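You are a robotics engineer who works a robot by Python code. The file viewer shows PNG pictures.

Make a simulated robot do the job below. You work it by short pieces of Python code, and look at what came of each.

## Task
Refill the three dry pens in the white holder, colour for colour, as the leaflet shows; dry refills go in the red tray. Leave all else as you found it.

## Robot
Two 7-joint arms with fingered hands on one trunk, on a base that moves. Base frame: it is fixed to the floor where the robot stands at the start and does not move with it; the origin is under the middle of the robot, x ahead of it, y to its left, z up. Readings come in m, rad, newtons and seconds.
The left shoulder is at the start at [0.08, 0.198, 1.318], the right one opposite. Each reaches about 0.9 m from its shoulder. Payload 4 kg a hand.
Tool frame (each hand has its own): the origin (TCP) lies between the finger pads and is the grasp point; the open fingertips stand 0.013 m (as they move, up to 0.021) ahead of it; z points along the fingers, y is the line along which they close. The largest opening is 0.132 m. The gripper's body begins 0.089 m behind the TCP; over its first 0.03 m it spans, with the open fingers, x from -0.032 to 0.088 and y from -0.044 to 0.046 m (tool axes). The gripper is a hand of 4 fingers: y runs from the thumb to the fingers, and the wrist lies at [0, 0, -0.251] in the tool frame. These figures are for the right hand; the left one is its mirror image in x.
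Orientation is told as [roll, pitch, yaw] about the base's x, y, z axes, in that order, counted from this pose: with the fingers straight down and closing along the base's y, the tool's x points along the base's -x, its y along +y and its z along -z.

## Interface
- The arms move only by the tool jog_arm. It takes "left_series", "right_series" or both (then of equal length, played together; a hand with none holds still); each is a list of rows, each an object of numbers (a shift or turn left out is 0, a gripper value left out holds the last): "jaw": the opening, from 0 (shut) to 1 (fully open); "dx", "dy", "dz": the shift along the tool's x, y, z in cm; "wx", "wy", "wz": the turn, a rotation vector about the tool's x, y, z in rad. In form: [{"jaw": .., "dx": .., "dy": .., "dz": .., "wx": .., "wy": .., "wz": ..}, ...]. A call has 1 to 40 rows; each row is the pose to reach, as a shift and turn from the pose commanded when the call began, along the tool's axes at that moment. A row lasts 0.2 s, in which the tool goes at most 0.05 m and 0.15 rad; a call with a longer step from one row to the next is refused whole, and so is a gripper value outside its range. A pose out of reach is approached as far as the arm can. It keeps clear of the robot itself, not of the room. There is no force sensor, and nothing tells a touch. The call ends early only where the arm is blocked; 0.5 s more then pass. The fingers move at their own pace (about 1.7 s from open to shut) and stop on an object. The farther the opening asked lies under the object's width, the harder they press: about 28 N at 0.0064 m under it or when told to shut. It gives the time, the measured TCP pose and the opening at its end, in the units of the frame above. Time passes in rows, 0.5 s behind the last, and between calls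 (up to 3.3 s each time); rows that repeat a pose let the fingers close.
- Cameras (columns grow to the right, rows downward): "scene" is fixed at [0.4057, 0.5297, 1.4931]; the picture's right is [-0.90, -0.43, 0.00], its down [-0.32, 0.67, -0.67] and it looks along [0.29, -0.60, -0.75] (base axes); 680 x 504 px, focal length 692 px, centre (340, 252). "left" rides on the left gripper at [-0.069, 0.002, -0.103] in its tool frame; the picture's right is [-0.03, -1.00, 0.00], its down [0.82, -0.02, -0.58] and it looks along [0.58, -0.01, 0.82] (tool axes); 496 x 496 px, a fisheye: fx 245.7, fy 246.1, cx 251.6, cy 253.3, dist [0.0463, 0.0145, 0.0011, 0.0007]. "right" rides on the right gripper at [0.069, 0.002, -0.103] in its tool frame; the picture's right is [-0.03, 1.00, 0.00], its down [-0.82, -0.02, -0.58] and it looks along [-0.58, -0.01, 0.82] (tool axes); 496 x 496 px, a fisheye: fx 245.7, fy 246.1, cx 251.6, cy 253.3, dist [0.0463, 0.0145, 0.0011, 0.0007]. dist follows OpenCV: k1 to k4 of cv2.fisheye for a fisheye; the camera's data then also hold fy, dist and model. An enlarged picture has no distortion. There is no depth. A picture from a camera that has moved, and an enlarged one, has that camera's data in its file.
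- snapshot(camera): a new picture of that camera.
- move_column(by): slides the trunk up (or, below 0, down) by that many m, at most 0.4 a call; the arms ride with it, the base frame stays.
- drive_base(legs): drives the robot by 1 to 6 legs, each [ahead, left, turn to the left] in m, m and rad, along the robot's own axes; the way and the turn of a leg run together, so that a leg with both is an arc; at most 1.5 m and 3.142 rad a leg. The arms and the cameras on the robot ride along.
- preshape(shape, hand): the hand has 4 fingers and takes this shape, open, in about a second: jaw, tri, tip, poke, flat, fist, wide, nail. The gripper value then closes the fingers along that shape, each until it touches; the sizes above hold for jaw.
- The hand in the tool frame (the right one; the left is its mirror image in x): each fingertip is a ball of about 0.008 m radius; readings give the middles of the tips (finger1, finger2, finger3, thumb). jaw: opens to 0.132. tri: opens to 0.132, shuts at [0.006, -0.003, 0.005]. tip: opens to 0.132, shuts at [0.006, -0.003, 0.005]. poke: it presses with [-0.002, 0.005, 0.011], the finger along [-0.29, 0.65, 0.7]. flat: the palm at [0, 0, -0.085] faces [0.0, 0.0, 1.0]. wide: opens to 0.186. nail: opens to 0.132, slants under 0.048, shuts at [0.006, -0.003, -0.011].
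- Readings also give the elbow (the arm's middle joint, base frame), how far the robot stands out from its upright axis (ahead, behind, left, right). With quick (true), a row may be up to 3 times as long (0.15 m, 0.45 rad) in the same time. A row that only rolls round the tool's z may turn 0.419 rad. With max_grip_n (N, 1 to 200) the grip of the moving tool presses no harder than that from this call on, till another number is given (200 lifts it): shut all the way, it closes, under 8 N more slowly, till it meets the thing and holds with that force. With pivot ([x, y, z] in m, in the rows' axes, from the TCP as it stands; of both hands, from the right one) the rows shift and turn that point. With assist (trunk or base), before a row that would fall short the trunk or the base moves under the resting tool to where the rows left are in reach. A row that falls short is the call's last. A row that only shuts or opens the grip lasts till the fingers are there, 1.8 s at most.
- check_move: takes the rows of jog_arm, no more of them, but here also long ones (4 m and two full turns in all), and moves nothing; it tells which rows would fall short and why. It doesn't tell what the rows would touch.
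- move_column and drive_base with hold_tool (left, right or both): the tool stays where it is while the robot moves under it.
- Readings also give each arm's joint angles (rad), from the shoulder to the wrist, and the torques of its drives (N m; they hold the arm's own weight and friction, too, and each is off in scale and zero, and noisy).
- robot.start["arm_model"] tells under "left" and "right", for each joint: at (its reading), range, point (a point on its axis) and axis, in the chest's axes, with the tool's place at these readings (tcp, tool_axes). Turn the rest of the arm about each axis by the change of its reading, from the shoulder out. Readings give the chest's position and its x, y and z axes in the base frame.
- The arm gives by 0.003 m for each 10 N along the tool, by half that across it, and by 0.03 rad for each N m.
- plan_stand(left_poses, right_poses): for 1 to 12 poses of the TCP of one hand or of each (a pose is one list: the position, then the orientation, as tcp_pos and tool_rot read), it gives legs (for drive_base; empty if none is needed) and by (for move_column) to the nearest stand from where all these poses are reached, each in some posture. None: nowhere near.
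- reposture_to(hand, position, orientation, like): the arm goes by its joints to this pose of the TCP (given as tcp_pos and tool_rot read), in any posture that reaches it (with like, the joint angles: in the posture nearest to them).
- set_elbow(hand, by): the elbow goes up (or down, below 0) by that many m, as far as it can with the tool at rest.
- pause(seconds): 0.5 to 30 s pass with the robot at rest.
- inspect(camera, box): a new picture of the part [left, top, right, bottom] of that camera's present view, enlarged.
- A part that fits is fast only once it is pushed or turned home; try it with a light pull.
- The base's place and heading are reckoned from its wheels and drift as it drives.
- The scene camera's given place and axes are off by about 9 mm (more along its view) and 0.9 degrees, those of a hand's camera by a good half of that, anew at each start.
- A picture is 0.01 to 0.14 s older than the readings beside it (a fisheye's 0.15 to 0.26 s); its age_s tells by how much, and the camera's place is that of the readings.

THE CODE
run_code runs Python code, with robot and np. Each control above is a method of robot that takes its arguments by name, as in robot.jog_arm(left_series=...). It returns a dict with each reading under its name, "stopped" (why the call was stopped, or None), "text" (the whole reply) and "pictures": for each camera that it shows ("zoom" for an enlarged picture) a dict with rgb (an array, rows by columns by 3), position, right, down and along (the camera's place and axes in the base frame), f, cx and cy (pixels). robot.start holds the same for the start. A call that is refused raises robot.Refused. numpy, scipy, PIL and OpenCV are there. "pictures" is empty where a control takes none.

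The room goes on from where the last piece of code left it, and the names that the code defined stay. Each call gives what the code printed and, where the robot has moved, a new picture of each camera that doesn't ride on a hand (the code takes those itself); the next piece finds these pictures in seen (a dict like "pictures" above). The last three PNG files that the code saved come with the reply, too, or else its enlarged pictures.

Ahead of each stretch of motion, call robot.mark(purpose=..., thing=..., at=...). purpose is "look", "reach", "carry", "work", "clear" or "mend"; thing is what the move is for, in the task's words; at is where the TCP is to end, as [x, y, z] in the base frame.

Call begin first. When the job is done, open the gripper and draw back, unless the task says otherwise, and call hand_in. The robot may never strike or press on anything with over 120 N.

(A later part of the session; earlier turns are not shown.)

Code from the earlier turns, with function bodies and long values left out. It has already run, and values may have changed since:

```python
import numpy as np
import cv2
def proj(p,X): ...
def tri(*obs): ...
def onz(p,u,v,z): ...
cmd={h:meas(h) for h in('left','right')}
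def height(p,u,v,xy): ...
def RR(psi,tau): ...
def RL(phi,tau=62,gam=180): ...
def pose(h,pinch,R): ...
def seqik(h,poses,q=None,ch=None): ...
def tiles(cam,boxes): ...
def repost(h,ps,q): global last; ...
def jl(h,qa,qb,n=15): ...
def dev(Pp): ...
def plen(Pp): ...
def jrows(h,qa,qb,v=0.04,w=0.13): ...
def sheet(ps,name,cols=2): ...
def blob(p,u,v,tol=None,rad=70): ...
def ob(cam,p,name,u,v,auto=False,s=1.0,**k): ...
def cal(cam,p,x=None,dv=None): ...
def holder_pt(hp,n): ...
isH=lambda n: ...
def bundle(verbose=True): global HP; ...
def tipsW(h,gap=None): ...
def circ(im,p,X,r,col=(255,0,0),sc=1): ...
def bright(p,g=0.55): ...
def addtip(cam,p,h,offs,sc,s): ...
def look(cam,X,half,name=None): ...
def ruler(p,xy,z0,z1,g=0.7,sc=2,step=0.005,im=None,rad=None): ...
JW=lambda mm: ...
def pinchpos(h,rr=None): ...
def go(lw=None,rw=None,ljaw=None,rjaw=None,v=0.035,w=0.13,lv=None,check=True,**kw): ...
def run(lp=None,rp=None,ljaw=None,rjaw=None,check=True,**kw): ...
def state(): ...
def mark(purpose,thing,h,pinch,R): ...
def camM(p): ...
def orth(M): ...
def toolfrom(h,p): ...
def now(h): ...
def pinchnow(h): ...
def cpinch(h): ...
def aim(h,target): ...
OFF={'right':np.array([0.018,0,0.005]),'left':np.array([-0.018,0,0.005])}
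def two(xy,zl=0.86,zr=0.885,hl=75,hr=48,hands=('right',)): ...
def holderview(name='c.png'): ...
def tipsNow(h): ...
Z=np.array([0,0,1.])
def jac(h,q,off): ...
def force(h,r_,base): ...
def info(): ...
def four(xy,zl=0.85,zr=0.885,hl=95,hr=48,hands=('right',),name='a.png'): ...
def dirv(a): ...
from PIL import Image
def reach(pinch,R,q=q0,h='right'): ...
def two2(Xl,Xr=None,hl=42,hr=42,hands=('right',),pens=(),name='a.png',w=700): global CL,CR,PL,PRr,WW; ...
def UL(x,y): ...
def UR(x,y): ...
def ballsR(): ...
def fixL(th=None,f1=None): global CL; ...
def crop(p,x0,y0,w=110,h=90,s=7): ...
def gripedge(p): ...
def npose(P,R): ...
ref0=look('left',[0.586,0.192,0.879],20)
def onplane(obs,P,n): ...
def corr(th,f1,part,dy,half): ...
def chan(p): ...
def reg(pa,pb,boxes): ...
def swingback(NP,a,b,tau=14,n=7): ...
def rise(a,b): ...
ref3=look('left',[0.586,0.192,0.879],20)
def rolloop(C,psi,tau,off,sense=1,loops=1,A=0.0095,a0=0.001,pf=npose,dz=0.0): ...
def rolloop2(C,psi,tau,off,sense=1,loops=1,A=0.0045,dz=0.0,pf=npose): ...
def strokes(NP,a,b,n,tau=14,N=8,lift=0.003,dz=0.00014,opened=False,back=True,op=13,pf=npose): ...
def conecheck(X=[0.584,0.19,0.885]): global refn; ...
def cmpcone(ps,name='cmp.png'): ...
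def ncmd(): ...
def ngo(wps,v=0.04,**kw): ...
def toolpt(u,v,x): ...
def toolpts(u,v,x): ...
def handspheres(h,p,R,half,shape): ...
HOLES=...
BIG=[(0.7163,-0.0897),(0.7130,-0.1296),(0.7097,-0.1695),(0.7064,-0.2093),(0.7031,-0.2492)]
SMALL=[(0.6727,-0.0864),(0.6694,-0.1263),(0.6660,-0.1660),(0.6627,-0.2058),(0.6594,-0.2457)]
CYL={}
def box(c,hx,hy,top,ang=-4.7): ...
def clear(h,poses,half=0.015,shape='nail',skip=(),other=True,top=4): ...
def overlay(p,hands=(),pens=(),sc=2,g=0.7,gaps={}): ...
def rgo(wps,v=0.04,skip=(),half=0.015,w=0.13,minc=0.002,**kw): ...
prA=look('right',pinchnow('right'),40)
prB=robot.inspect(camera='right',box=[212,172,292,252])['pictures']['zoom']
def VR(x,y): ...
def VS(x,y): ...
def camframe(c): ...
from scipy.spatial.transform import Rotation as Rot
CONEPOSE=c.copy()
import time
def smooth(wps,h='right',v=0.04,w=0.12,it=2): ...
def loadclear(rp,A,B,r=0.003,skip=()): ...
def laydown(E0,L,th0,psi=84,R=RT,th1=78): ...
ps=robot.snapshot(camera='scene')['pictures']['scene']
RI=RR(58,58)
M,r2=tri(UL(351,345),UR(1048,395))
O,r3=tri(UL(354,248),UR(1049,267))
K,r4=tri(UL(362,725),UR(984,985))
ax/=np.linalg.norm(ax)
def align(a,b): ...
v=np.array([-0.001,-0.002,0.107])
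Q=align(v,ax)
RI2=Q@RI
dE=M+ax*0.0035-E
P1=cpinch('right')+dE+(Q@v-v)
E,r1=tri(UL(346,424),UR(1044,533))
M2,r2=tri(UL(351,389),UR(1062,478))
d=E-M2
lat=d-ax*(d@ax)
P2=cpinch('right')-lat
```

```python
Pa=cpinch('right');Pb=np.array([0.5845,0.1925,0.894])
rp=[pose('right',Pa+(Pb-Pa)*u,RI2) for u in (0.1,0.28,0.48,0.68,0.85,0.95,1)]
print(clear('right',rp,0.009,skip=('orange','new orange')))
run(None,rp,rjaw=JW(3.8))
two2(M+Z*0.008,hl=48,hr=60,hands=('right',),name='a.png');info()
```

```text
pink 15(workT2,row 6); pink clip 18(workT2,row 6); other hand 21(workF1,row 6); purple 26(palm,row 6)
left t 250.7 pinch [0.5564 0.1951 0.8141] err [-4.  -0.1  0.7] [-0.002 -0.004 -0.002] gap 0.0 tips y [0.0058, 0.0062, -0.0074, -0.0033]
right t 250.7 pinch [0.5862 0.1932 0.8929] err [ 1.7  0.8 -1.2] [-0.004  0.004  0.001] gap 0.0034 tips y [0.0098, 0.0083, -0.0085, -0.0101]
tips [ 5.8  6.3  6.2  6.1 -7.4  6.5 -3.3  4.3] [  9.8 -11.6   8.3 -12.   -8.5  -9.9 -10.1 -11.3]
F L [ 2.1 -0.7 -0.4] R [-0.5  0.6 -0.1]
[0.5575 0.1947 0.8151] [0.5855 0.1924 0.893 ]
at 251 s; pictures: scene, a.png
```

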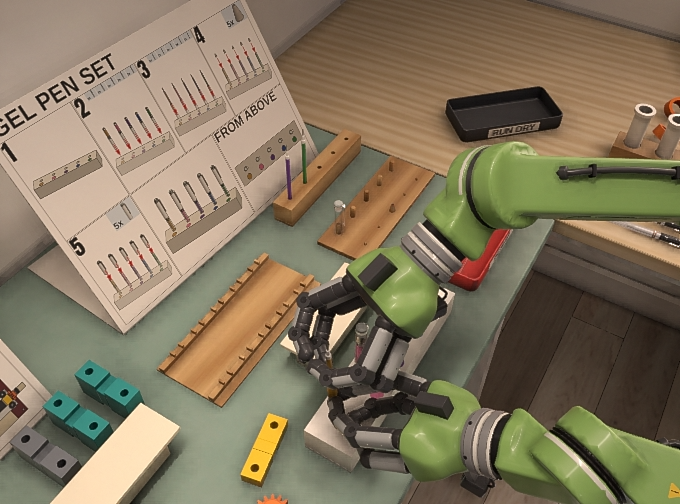

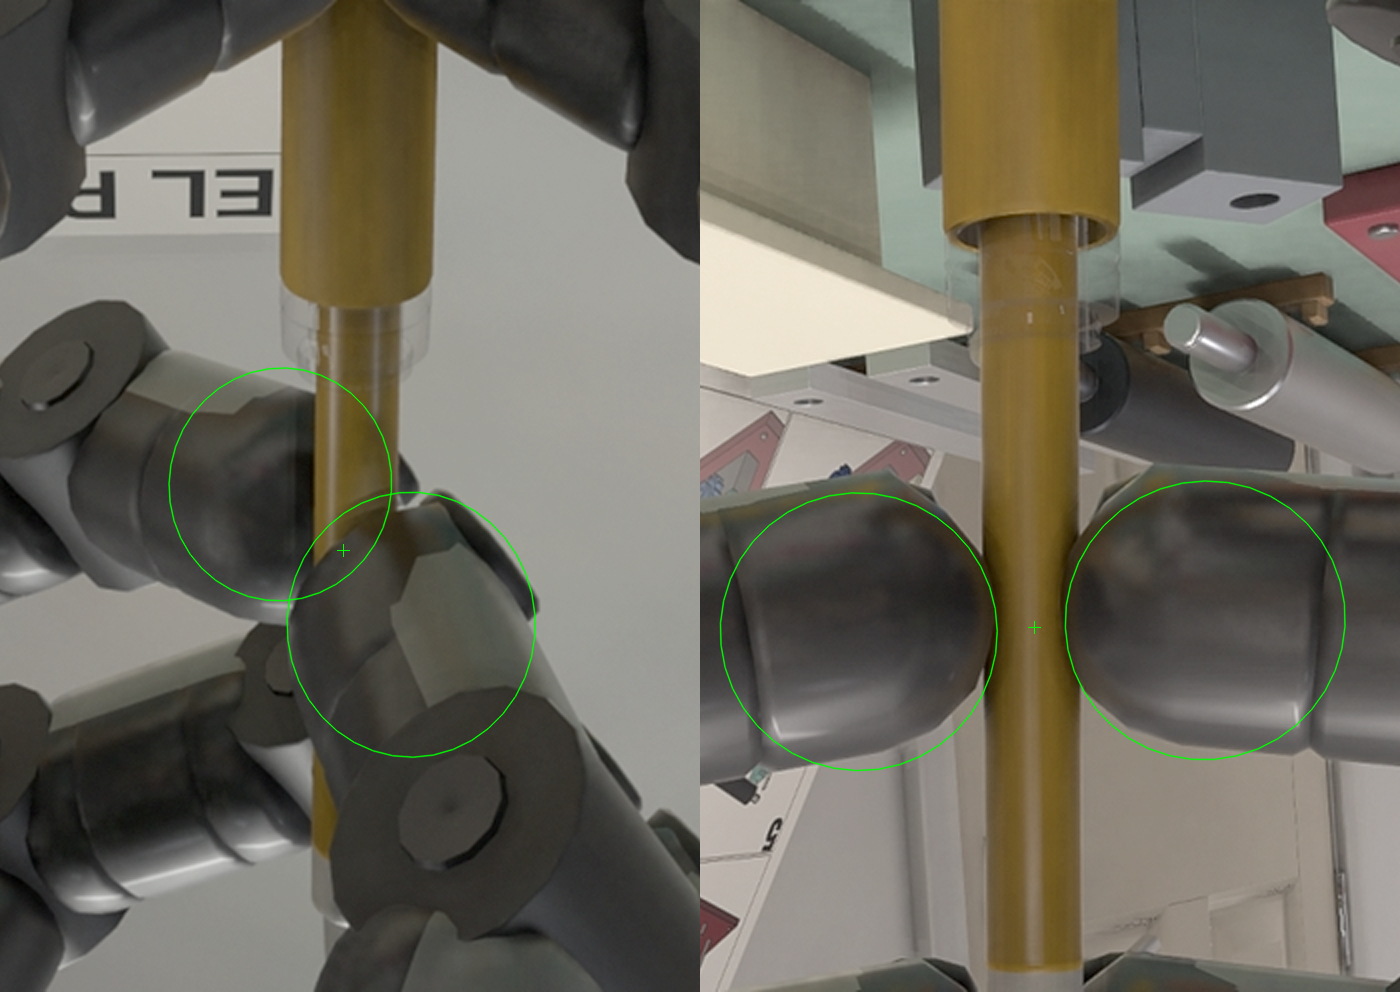

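```python
pl=look('left',[0.582,0.193,0.83],95);a=overlay(pl,(),[((0.582,0.1932),0.80,0.88)])
pr=look('right',[0.582,0.193,0.83],70);b=overlay(pr,(),[((0.582,0.1932),0.80,0.88)])
Image.fromarray(np.hstack([a[:,146:846],b[:,146:846]])).save('a.png')
pr2=look('right',[0.585,0.193,0.90],120);Image.fromarray(overlay(pr2,(),[((0.586,0.1932),0.87,0.94)])).save('b.png')
```

```text
at 251 s; pictures: a.png, b.png
```

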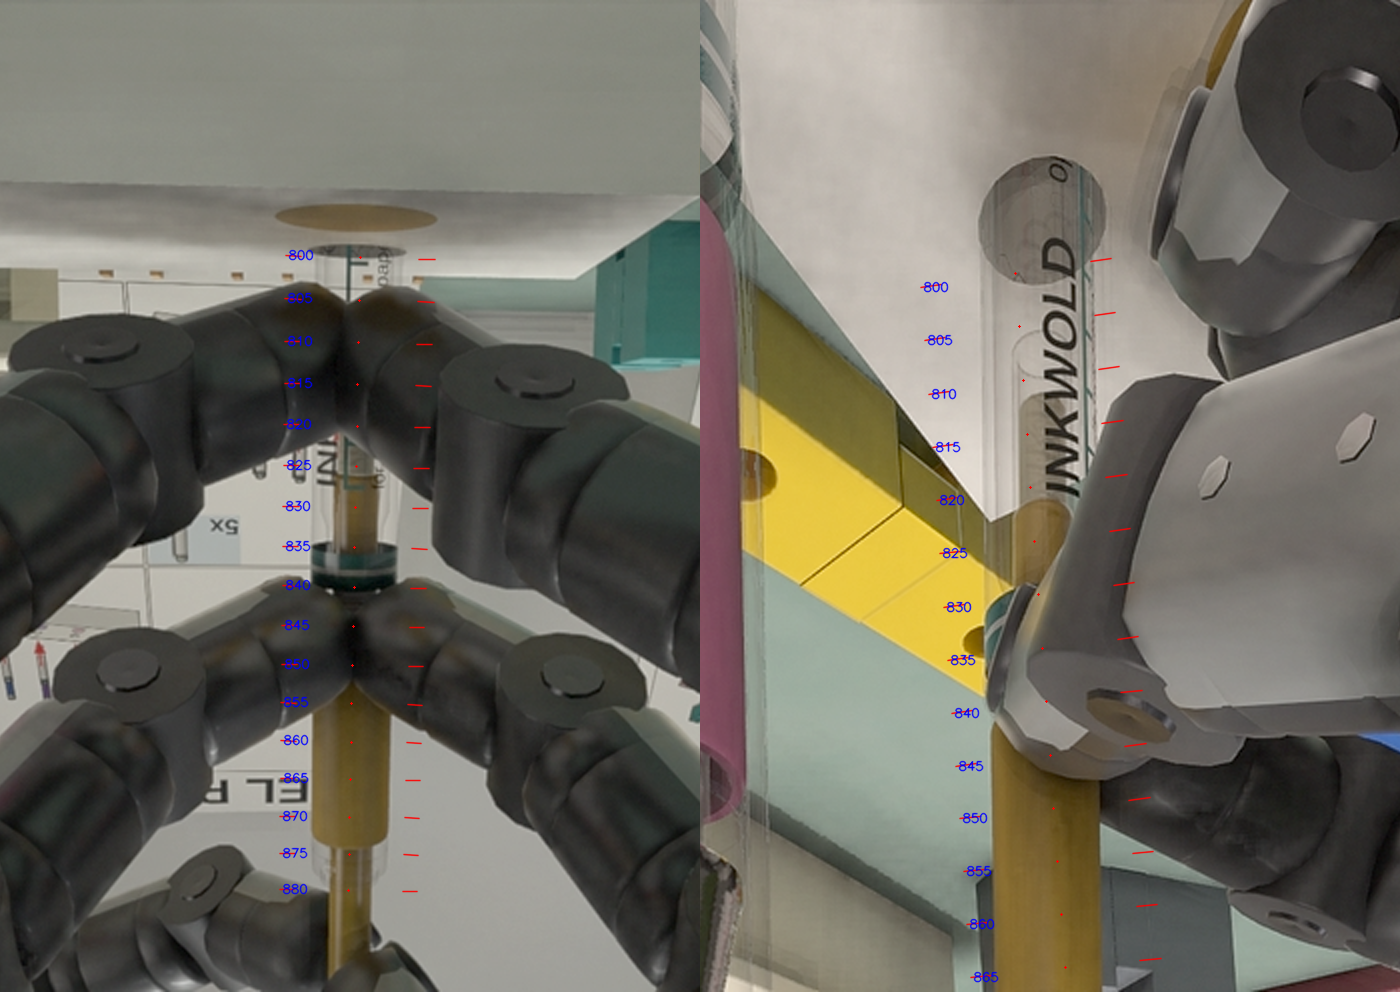

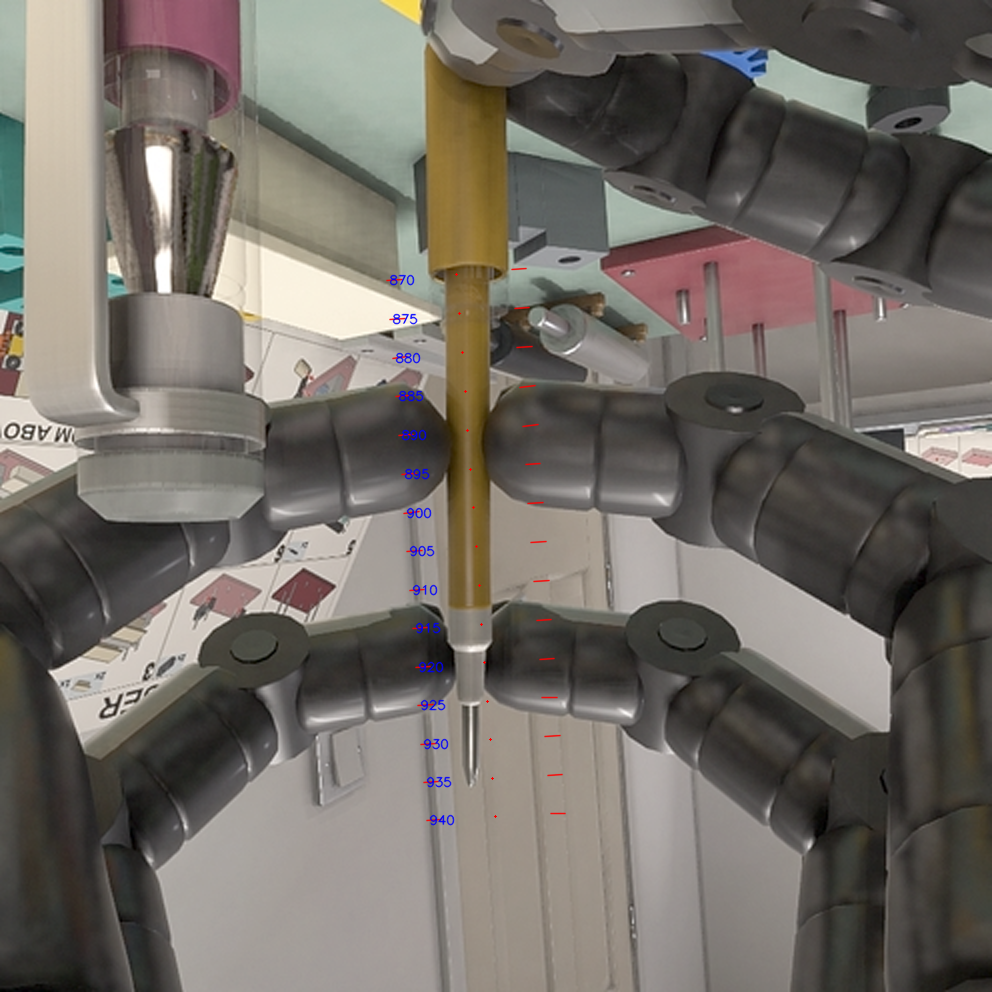

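```python
run(None,[cmd['right']]*2,rjaw=JW(13))
pr2=look('right',[0.585,0.193,0.87],150);Image.fromarray(overlay(pr2,(),[((0.586,0.1932),0.87,0.94)])).save('b.png');info()
```

```text
left t 252.1 pinch [0.5564 0.1951 0.8141] err [-4.  -0.1  0.7] [-0.002 -0.004 -0.002] gap 0.0 tips y [0.0058, 0.0062, -0.0074, -0.0033]
right t 252.1 pinch [0.5865 0.1935 0.8934] err [ 2.1  1.  -0.7] [-0.004  0.002 -0.002] gap 0.0129 tips y [0.014, 0.0141, -0.0139, -0.0148]
tips [ 5.8  6.3  6.2  6.1 -7.4  6.5 -3.3  4.3] [ 14.  -11.   14.1 -10.5 -13.9 -11.4 -14.8 -10.9]
F L [ 3.9 -0.3 -1.3] R [-1.7 -0.1  0.3]
[0.5575 0.1946 0.8151] [0.5859 0.1926 0.8935]
at 252 s; pictures: scene, b.png
```

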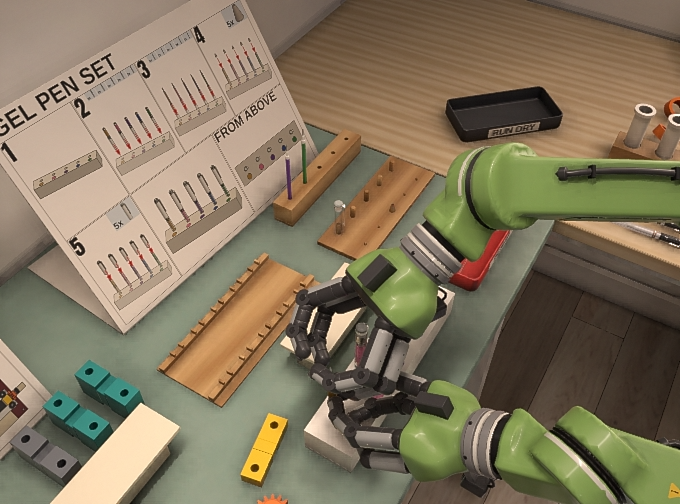

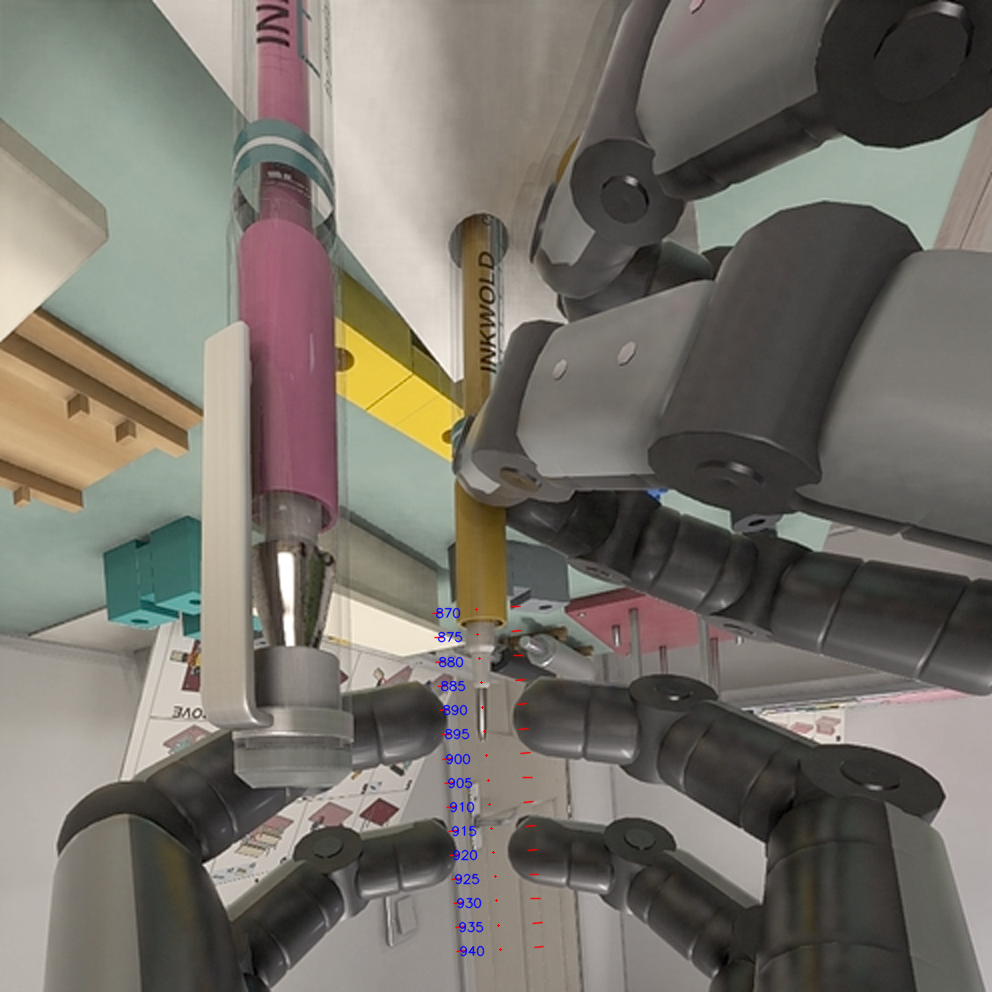

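```python
pics=[k for k,v in globals().items() if isinstance(v,dict) and 'rgb' in v]
print([(k,globals()[k].get('cam'),round(globals()[k]['f'])) for k in pics])
import os,glob
print(sorted([(round(os.path.getmtime(f)-time.time()),f) for f in glob.glob('*.png')])[-25:])
two2([0.5855,0.1935,0.884],hl=32,hr=32,hands=(),pens=[((0.5857,0.1935),0.87,0.90)],name='a.png')
Image.fromarray(cv2.resize(bright(ref0,0.7),None,fx=2,fy=2)).save('ref0.png')
```

```text
[('L', None, 246), ('zR1', None, 384), ('zR2', None, 830), ('zR3', None, 748), ('zS1', None, 1342), ('zS2', None, 1837), ('S', None, 692), ('za', None, 402), ('zb', None, 386), ('p', 'scene', 3172), ('zc', None, 4653), ('ps', None, 692), ('p2', 'left', 1379), ('pl', 'left', 578), ('pr', 'right', 574), ('pp', None, 246), ('ps0', 'scene', 1745), ('p1', 'left', 1420), ('p3', 'right', 877), ('ps_', 'scene', 4154), ('pr_', 'right', 1299), ('cs', 'scene', 3172), ('cr', 'right', 307), ('cp', 'right', 612), ('psn', None, 692), ('pt', 'scene', 2684), ('po', 'left', 1850), ('PL', 'left', 1143), ('PRr', 'right', 951), ('CL', 'left', 1143), ('CR', 'right', 951), ('z1', None, 1334), ('z2', None, 833), ('z3', None, 4154), ('base0', 'left', 1850), ('z4', None, 4154), ('z5', None, 11078), ('ref0', 'left', 1850), ('txt0', 'left', 1850), ('txt1', 'left', 1850), ('ref1', 'left', 1850), ('ref2', 'left', 1850), ('ref3', 'left', 1850), ('ref4', 'left', 1850), ('ref5', 'left', 1850), ('ref6', 'left', 1850), ('refn', 'left', 1850), ('pz', 'scene', 2326), ('prA', 'right', 1480), ('prB', None, 1462), ('ct_', 'scene', 2684), ('crr', None, 246), ('c2', None, 692), ('pr2', 'right', 268)]
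[(-7862, 's1.png'), (-3864, 'h.png'), (-3183, 'c.png'), (-1554, 'cmp.png'), (-611, 's.png'), (-433, 'r.png'), (-370, 's2.png'), (-44, 'a.png'), (-19, 'b.png')]
at 252 s; pictures: a.png, ref0.png
```

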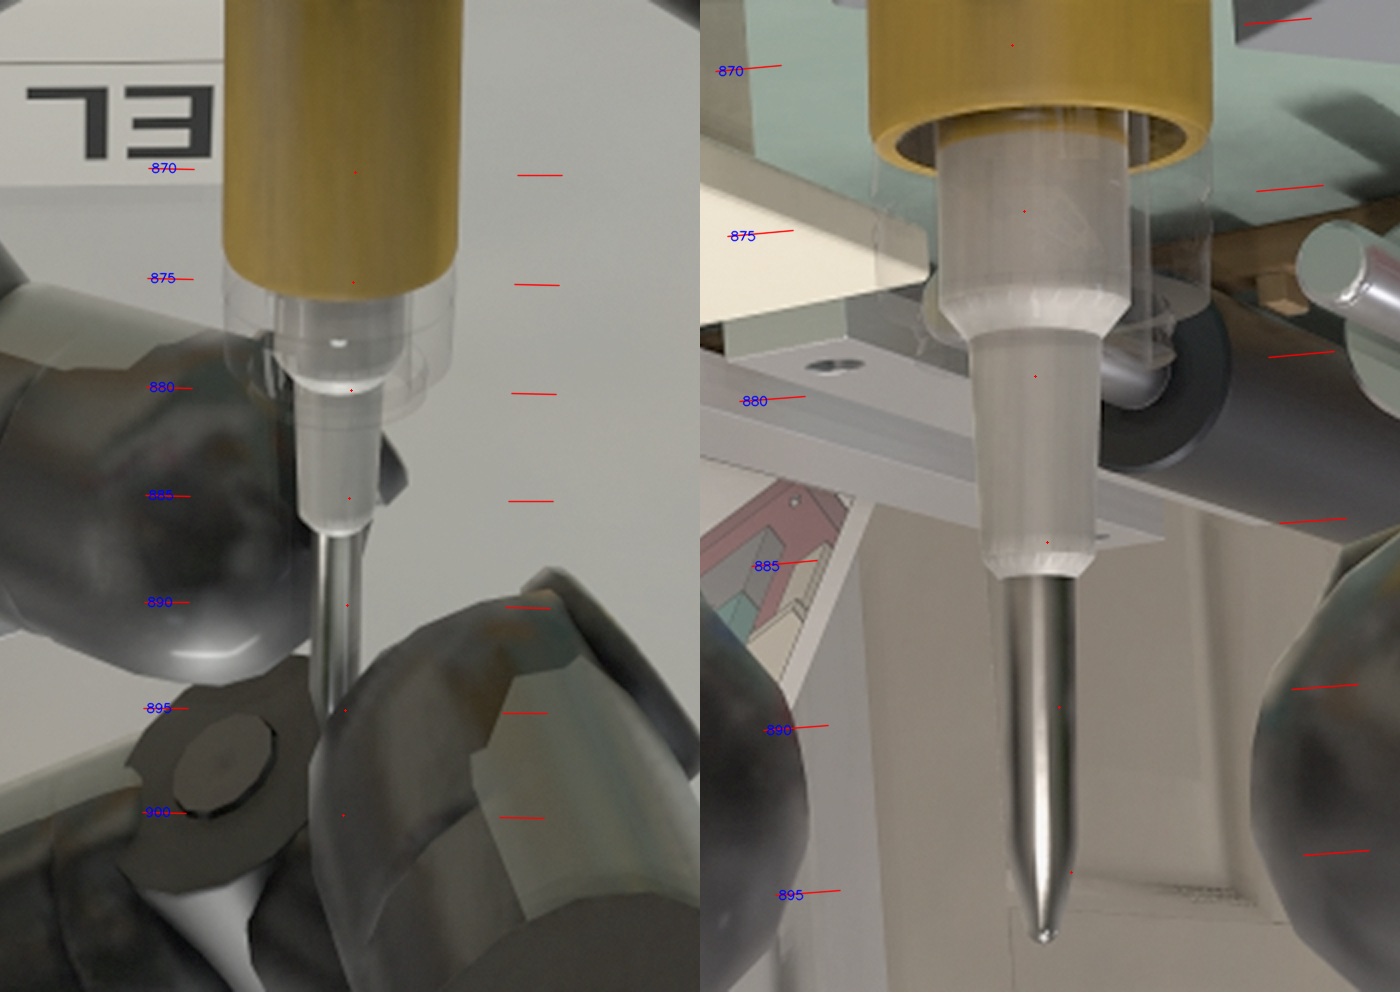

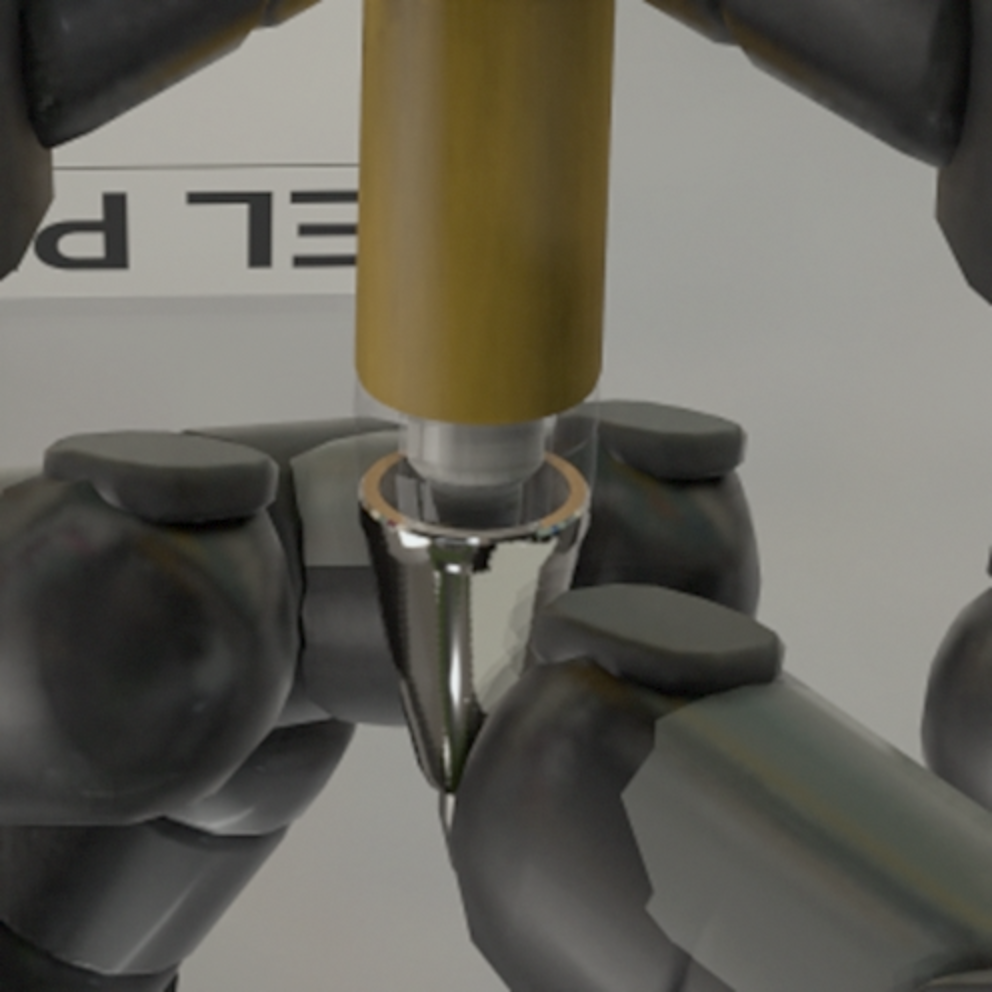

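```python
cur=look('left',[0.586,0.192,0.879],20)
outs=[]
for nm,pp_ in (('ref0',ref0),('ref3',ref3),('refn',refn),('cur',cur)):
    xc,ye,w=gripedge(pp_);print(nm,xc,ye,w)
    Mx=np.array([[4,0,-4*(xc-55)],[0,4,-4*(ye-15)]],float)
    o=cv2.warpAffine(bright(pp_,0.6),Mx,(440,900),flags=cv2.INTER_CUBIC)
    for y in range(60,900,41): cv2.line(o,(0,y),(60,y),(255,0,0),1)
    outs.append(o)
Image.fromarray(np.hstack(outs)).save('cmp.png')
Image.fromarray(np.hstack([cv2.resize(bright(x,0.7),(800,800)) for x in (prA,prB)])).save('b.png')
```

```text
ref0 238.0 211.91550925925927 122
ref3 248.0 212.15050415183867 122
refn 244.0 216.67295321637428 122
cur 257.0 207.50595238095238 122
at 252 s; pictures: cmp.png, b.png
```

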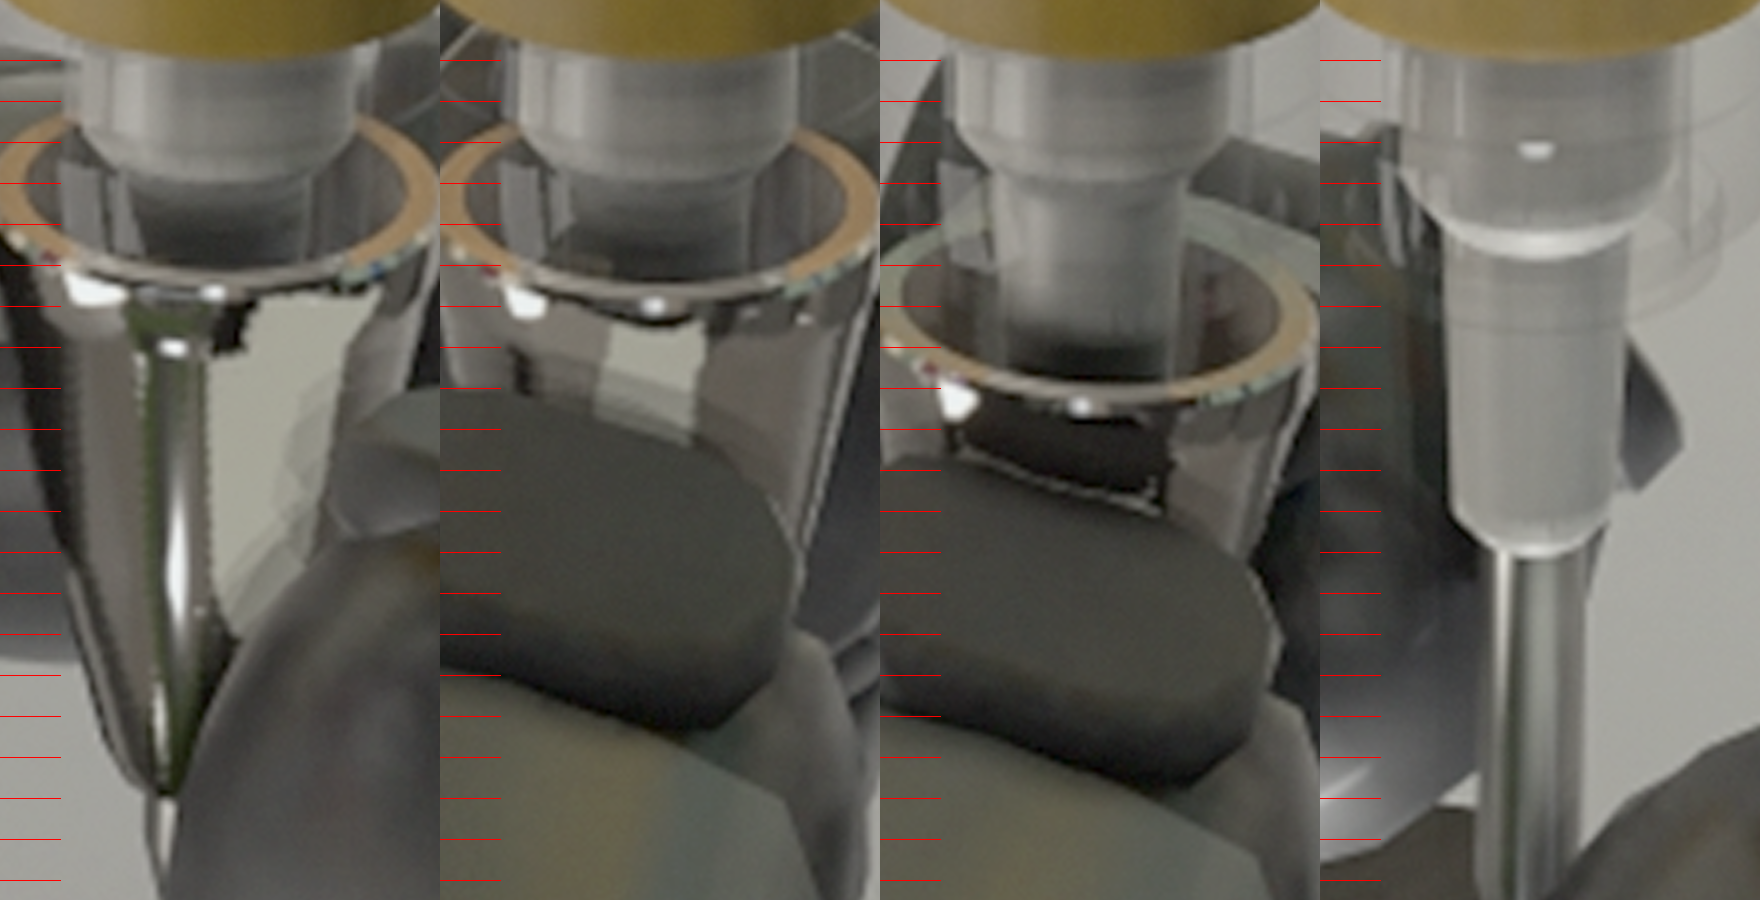

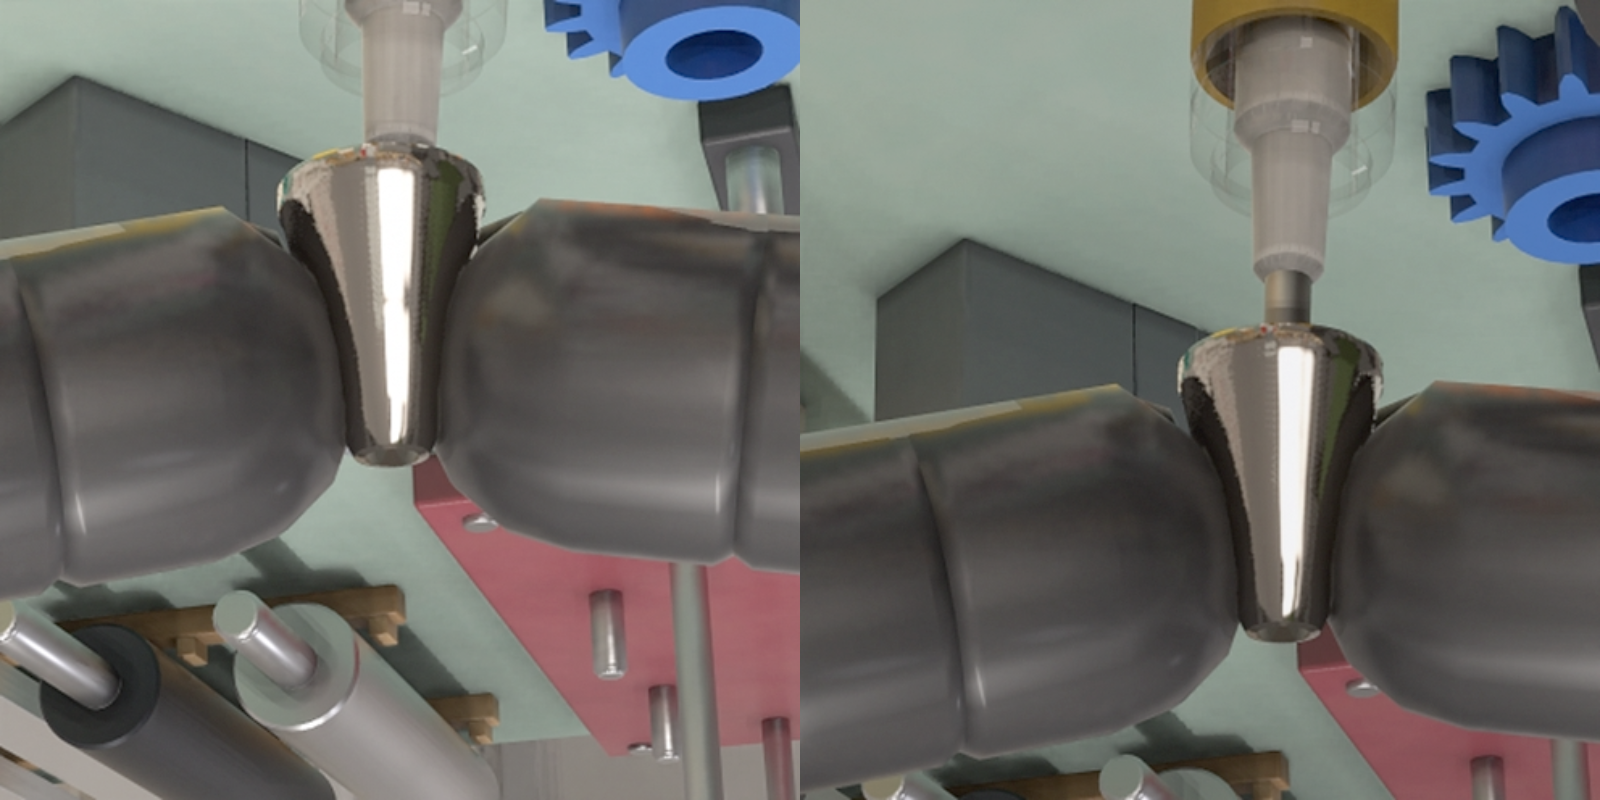

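```python
Pp=cpinch('right')+np.array([-0.0003,0.0003,0.001])
mark('work','new orange refill: press home','right',Pp-ax*0.008,RI2)
run(None,[pose('right',Pp,RI2)]*2+[pose('right',Pp-ax*z,RI2) for z in (0.003,0.006,0.008)],rjaw=[JW(13),0,0,0,0],max_grip_n=15)
info()
def refcheck(X=[0.586,0.192,0.879],name='cmp.png'):
    global cur
    cur=look('left',X,20);outs=[]
    for pp_ in (ref0,cur):
        xc,ye,w=gripedge(pp_)
        Mx=np.array([[4,0,-4*(xc-55)],[0,4,-4*(ye-15)]],float)
        o=cv2.warpAffine(bright(pp_,0.6),Mx,(440,700),flags=cv2.INTER_CUBIC)
        for y in range(60,700,41): cv2.line(o,(0,y),(60,y),(255,0,0),1)
        outs.append(o)
    Image.fromarray(np.hstack(outs)).save(name)
two2([0.5855,0.1935,0.884],hl=36,hr=40,hands=(),name='a.png');refcheck()
```

```text
left t 253.8 pinch [0.5564 0.1949 0.8141] err [-4.  -0.3  0.7] [-0.001 -0.004 -0.002] gap 0.0 tips y [0.0058, 0.0071, -0.0074, -0.0033]
right t 253.8 pinch [0.5854 0.1936 0.8912] err [1.6 0.8 4.1] [-0.002 -0.001 -0.002] gap 0.0 tips y [0.0054, 0.0057, -0.0058, -0.0059]
tips [ 5.8  6.3  7.1  6.3 -7.4  6.5 -3.3  4.3] [  5.4 -11.5   5.7 -12.4  -5.8 -12.2  -5.9 -12.5]
F L [ 3.5 -0.5 -1.1] R [-0.2  1.  -7.8]
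[0.5575 0.1944 0.815 ] [0.5854 0.1928 0.8914]
at 254 s; pictures: scene, a.png, cmp.png
```

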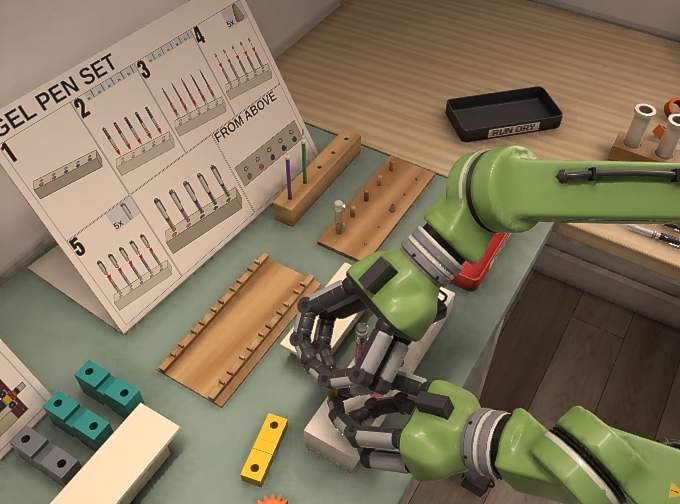

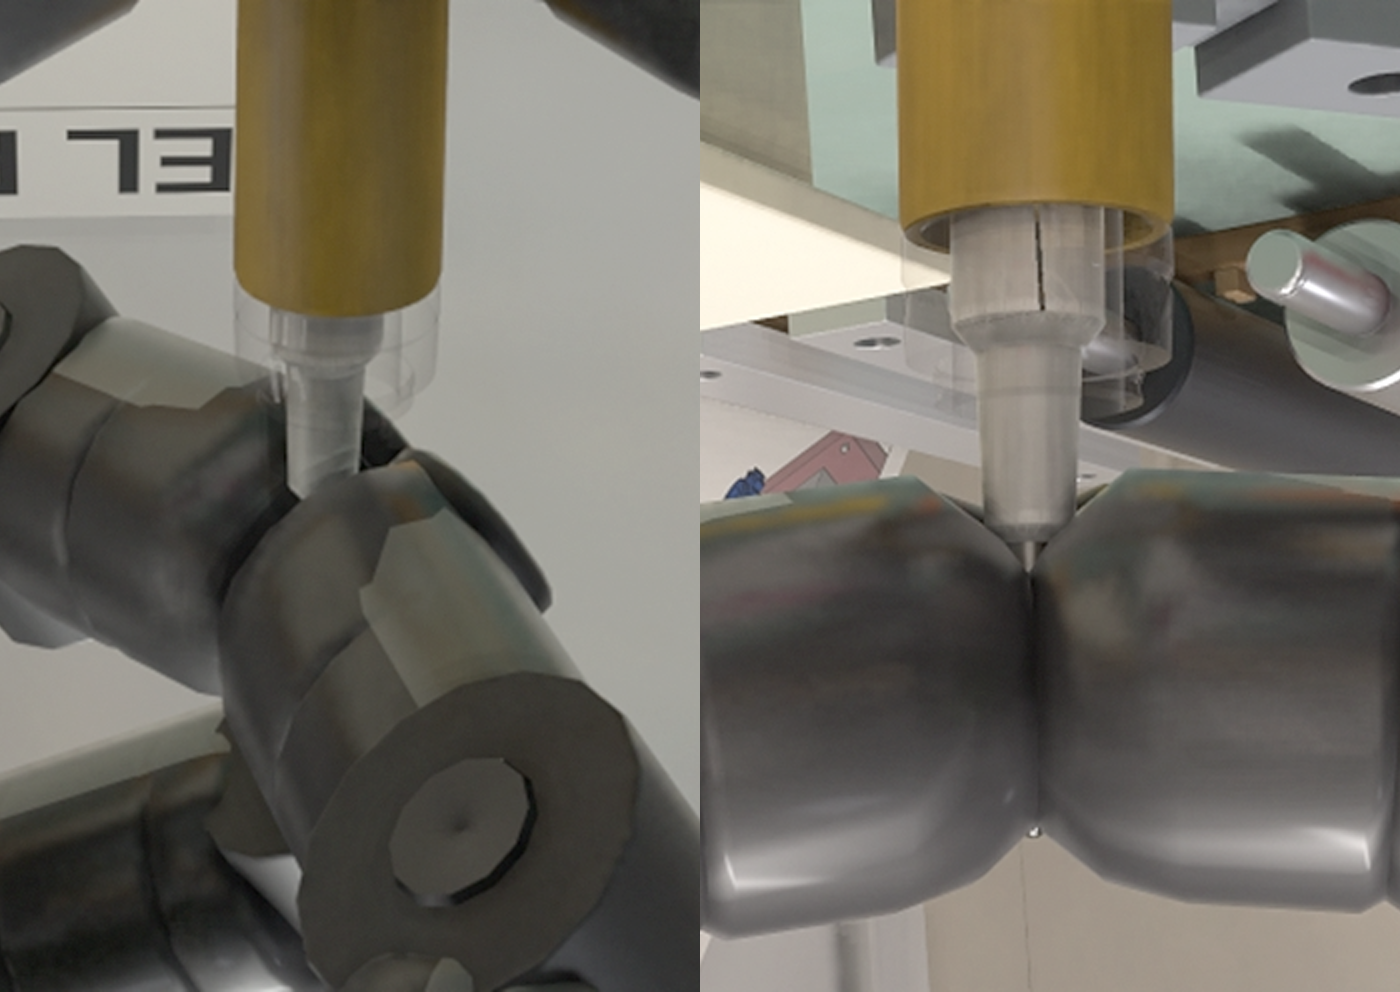

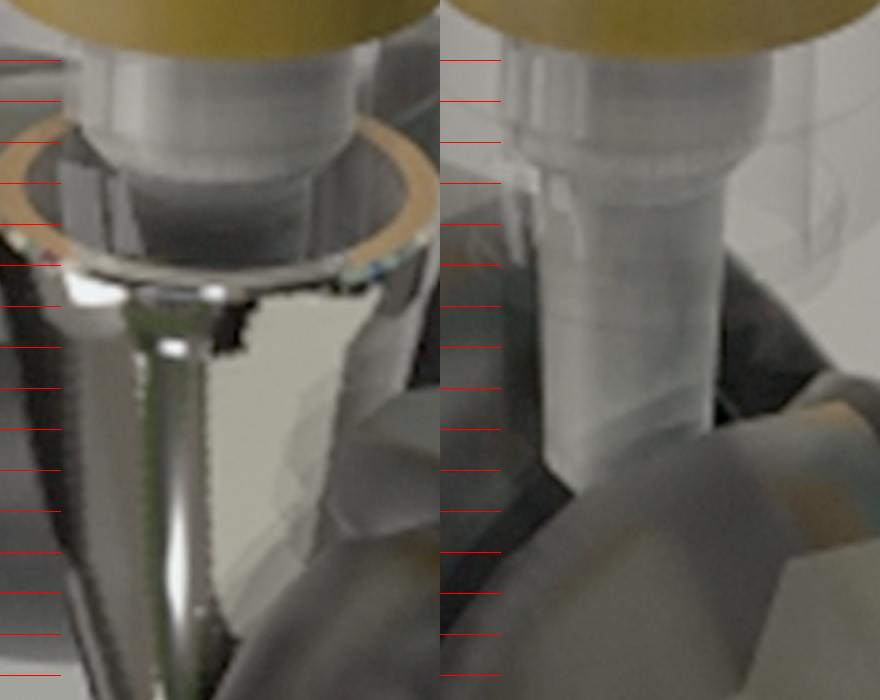

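```python
print(CONEPOSE)
RC=RR(30,38);CP=np.array(CONEPOSE[0] if isinstance(CONEPOSE,tuple) else CONEPOSE)
CYL.pop('new orange',None)
P0_=cpinch('right')
mark('reach','orange pen cone on its peg','right',CP,RC)
rp=[pose('right',P0_+ax*0.005,RI2),pose('right',P0_+ax*0.006,RI2)]
cmd0=cmd['right'];cmd['right']=rp[-1]
rp+=smooth([(P0_+Z*0.06,RR(56,52)),([0.66,0.0,0.95],RR(40,40)),(CP+Z*0.09,RC),(CP+Z*0.012,RC)],v=0.04);cmd['right']=cmd0
print(len(rp),clear('right',rp[3:],0.015,skip=('orange','S2')))
run(None,rp,rjaw=[0,JW(14)])
pr=look('right',CP,50);a=overlay(pr,('right',))
p=look('scene',CP+Z*0.005,30);b=overlay(p,('right',))
Image.fromarray(np.hstack([a[:,146:846],b[:992,330:1030]])).save('a.png');refcheck()
```

```text
[ 0.6653 -0.1655  0.7777]
16 board 10(workFnail,row 12); P3 15(workT0,row 12); S3 16(workT0,row 12); P2 16(idleT0,row 12)
left t 258.0 pinch [0.5564 0.1947 0.8141] err [-4.  -0.5  0.7] [-0.001 -0.004 -0.002] gap 0.0 tips y [0.0058, 0.0063, -0.0074, -0.0033]
right t 258.0 pinch [ 0.6658 -0.1648  0.7897] err [0.6 0.6 0.1] [-0.004 -0.004 -0.004] gap 0.0133 tips y [0.0154, 0.0143, -0.0144, -0.0154]
at 258 s; pictures: scene, a.png, cmp.png
```

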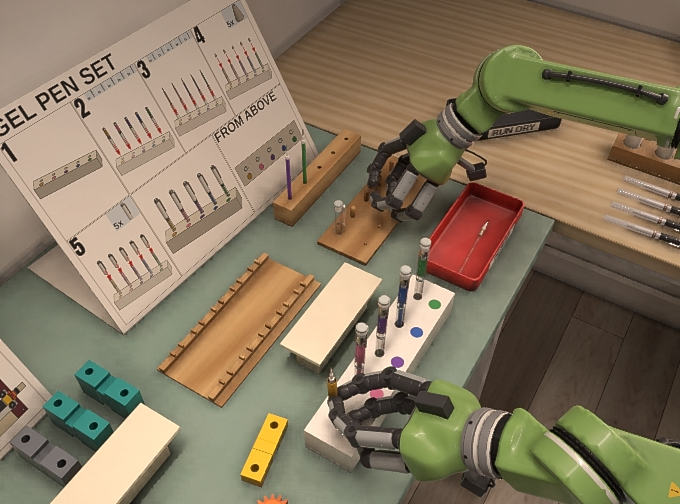

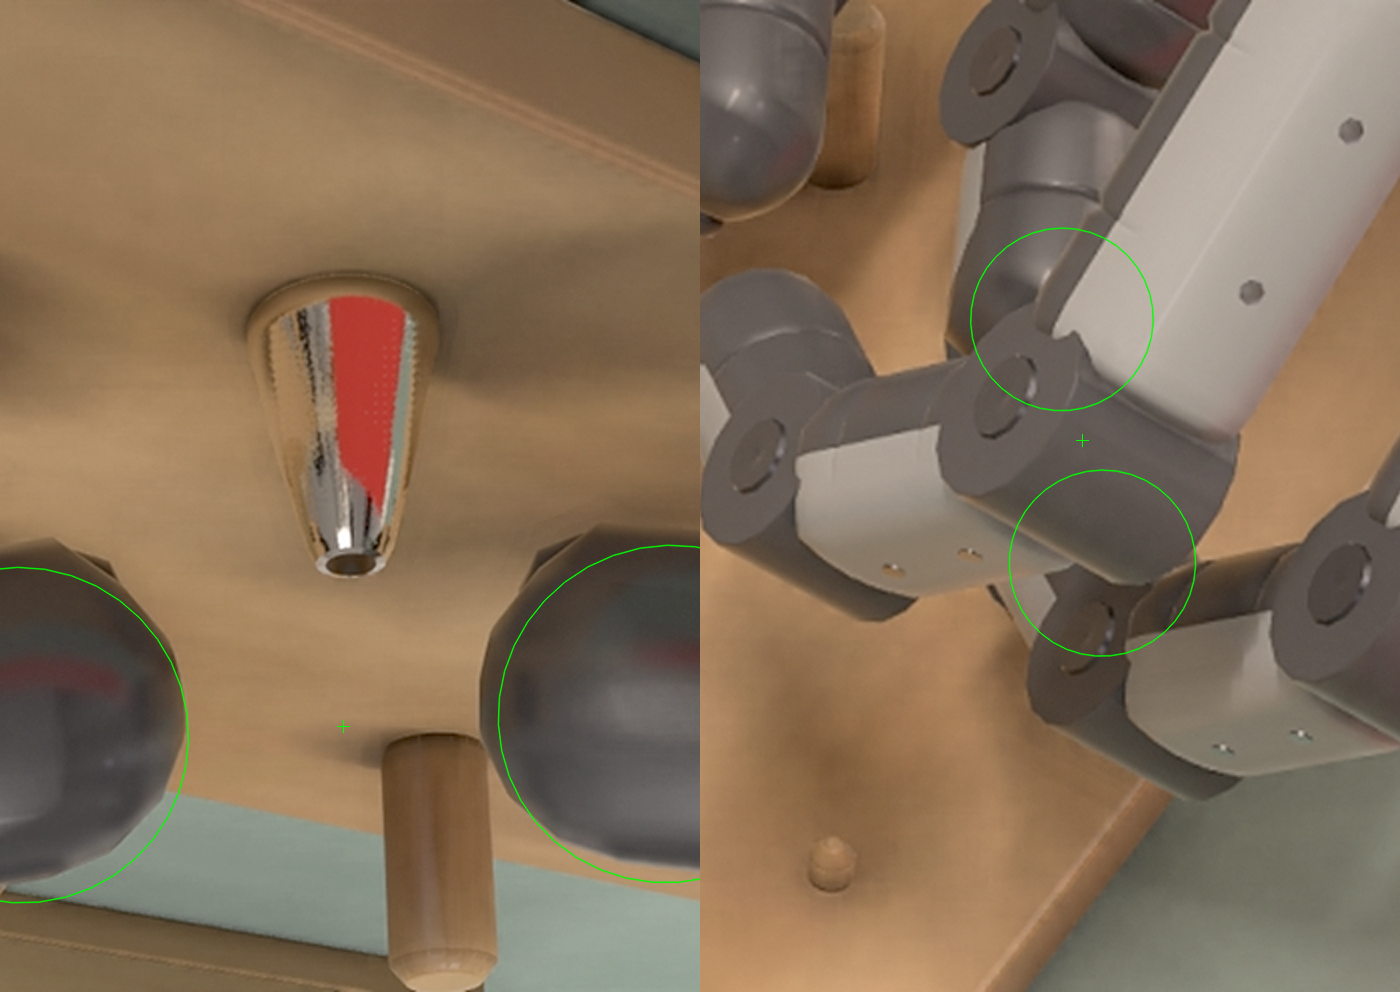

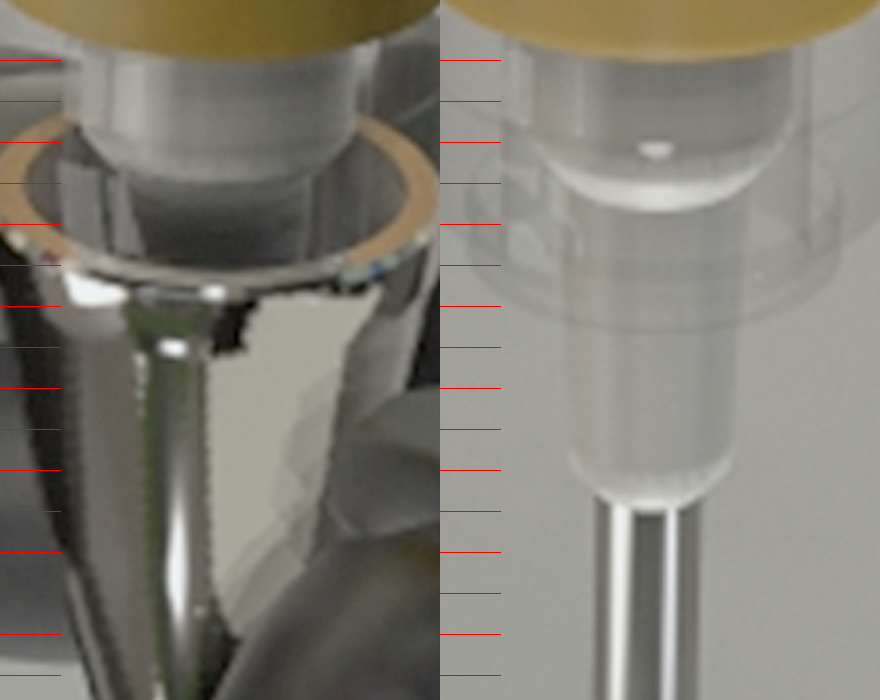

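```python
cr=cal('right',pr)
B=onz(cr,(344+146)/2,325/2,0.7695);T=onz(cr,(351+146)/2,563/2,0.782);print(B,T,'dist by width',cr['f']*0.0095/(193/2),(B-cr['position'])@cr['along'])
c2=cal('scene',ps);u=proj(c2,[0.665,-0.167,0.775]);print(u)
x0,y0=int(u[0])-20,int(u[1])-20
im=cv2.resize(ps['rgb'][y0:y0+40,x0:x0+40],None,fx=16,fy=16,interpolation=cv2.INTER_CUBIC)
for X_ in (B,T):
    a=(proj(c2,X_)-[x0,y0]+0.5)*16;cv2.drawMarker(im,tuple(np.round(a).astype(int)),(0,255,0),cv2.MARKER_CROSS,14,1)
Image.fromarray(im).save('b.png')
t,R=now('right');m=onplane((cr,(334+146)/2,712/2),t+R@OFF['right'],cr['along']);print('seen pinch',m,'cmd',cpinch('right'))
```

```text
[ 0.6615 -0.1675  0.7695] [ 0.6619 -0.1673  0.782 ] dist by width 0.11318290155440415 0.11221586990072616
[393.233  207.8795]
seen pinch [ 0.6647 -0.1669  0.7885] cmd [ 0.6653 -0.1655  0.7897]
at 258 s; pictures: b.png
```

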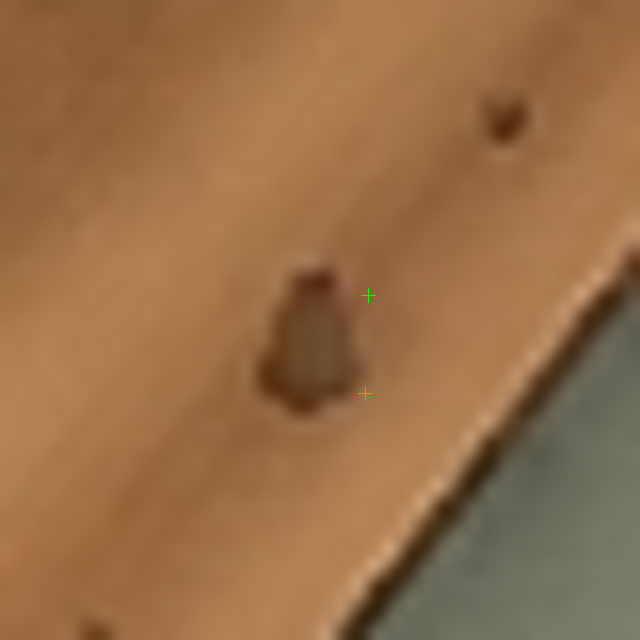

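```python
S=lambda x,y:(c2,x0+x/16-0.5,y0+y/16-0.5)
print(tri((cr,(351+146)/2,563/2),S(316,280)),tri((cr,(344+146)/2,327/2),S(310,378)))
print('peg P2 base',onz(cr,(432+146)/2,752/2,0.7695),BIG[2])
pr3=look('right',[0.69,-0.17,0.775],140);im=overlay(pr3,())
c3=cal('right',pr3)
for xy in list(BIG)+list(SMALL):
    for z in (0.769,):
        a=proj(c3,[xy[0],xy[1],z])*2;cv2.drawMarker(im,tuple(np.round(a).astype(int)),(0,255,0),cv2.MARKER_CROSS,14,1)
for xy in list(BIG):
    a=proj(c3,[xy[0],xy[1],0.789])*2;cv2.drawMarker(im,tuple(np.round(a).astype(int)),(255,0,0),cv2.MARKER_CROSS,14,1)
Image.fromarray(im).save('b.png')
```

```text
(array([ 0.666 , -0.1661,  0.7813]), [0.0015, 0.0015]) (array([ 0.6657, -0.1663,  0.7686]), [0.0017, 0.0017])
peg P2 base [ 0.7088 -0.1316  0.7695] (0.7097, -0.1695)
at 258 s; pictures: b.png
```

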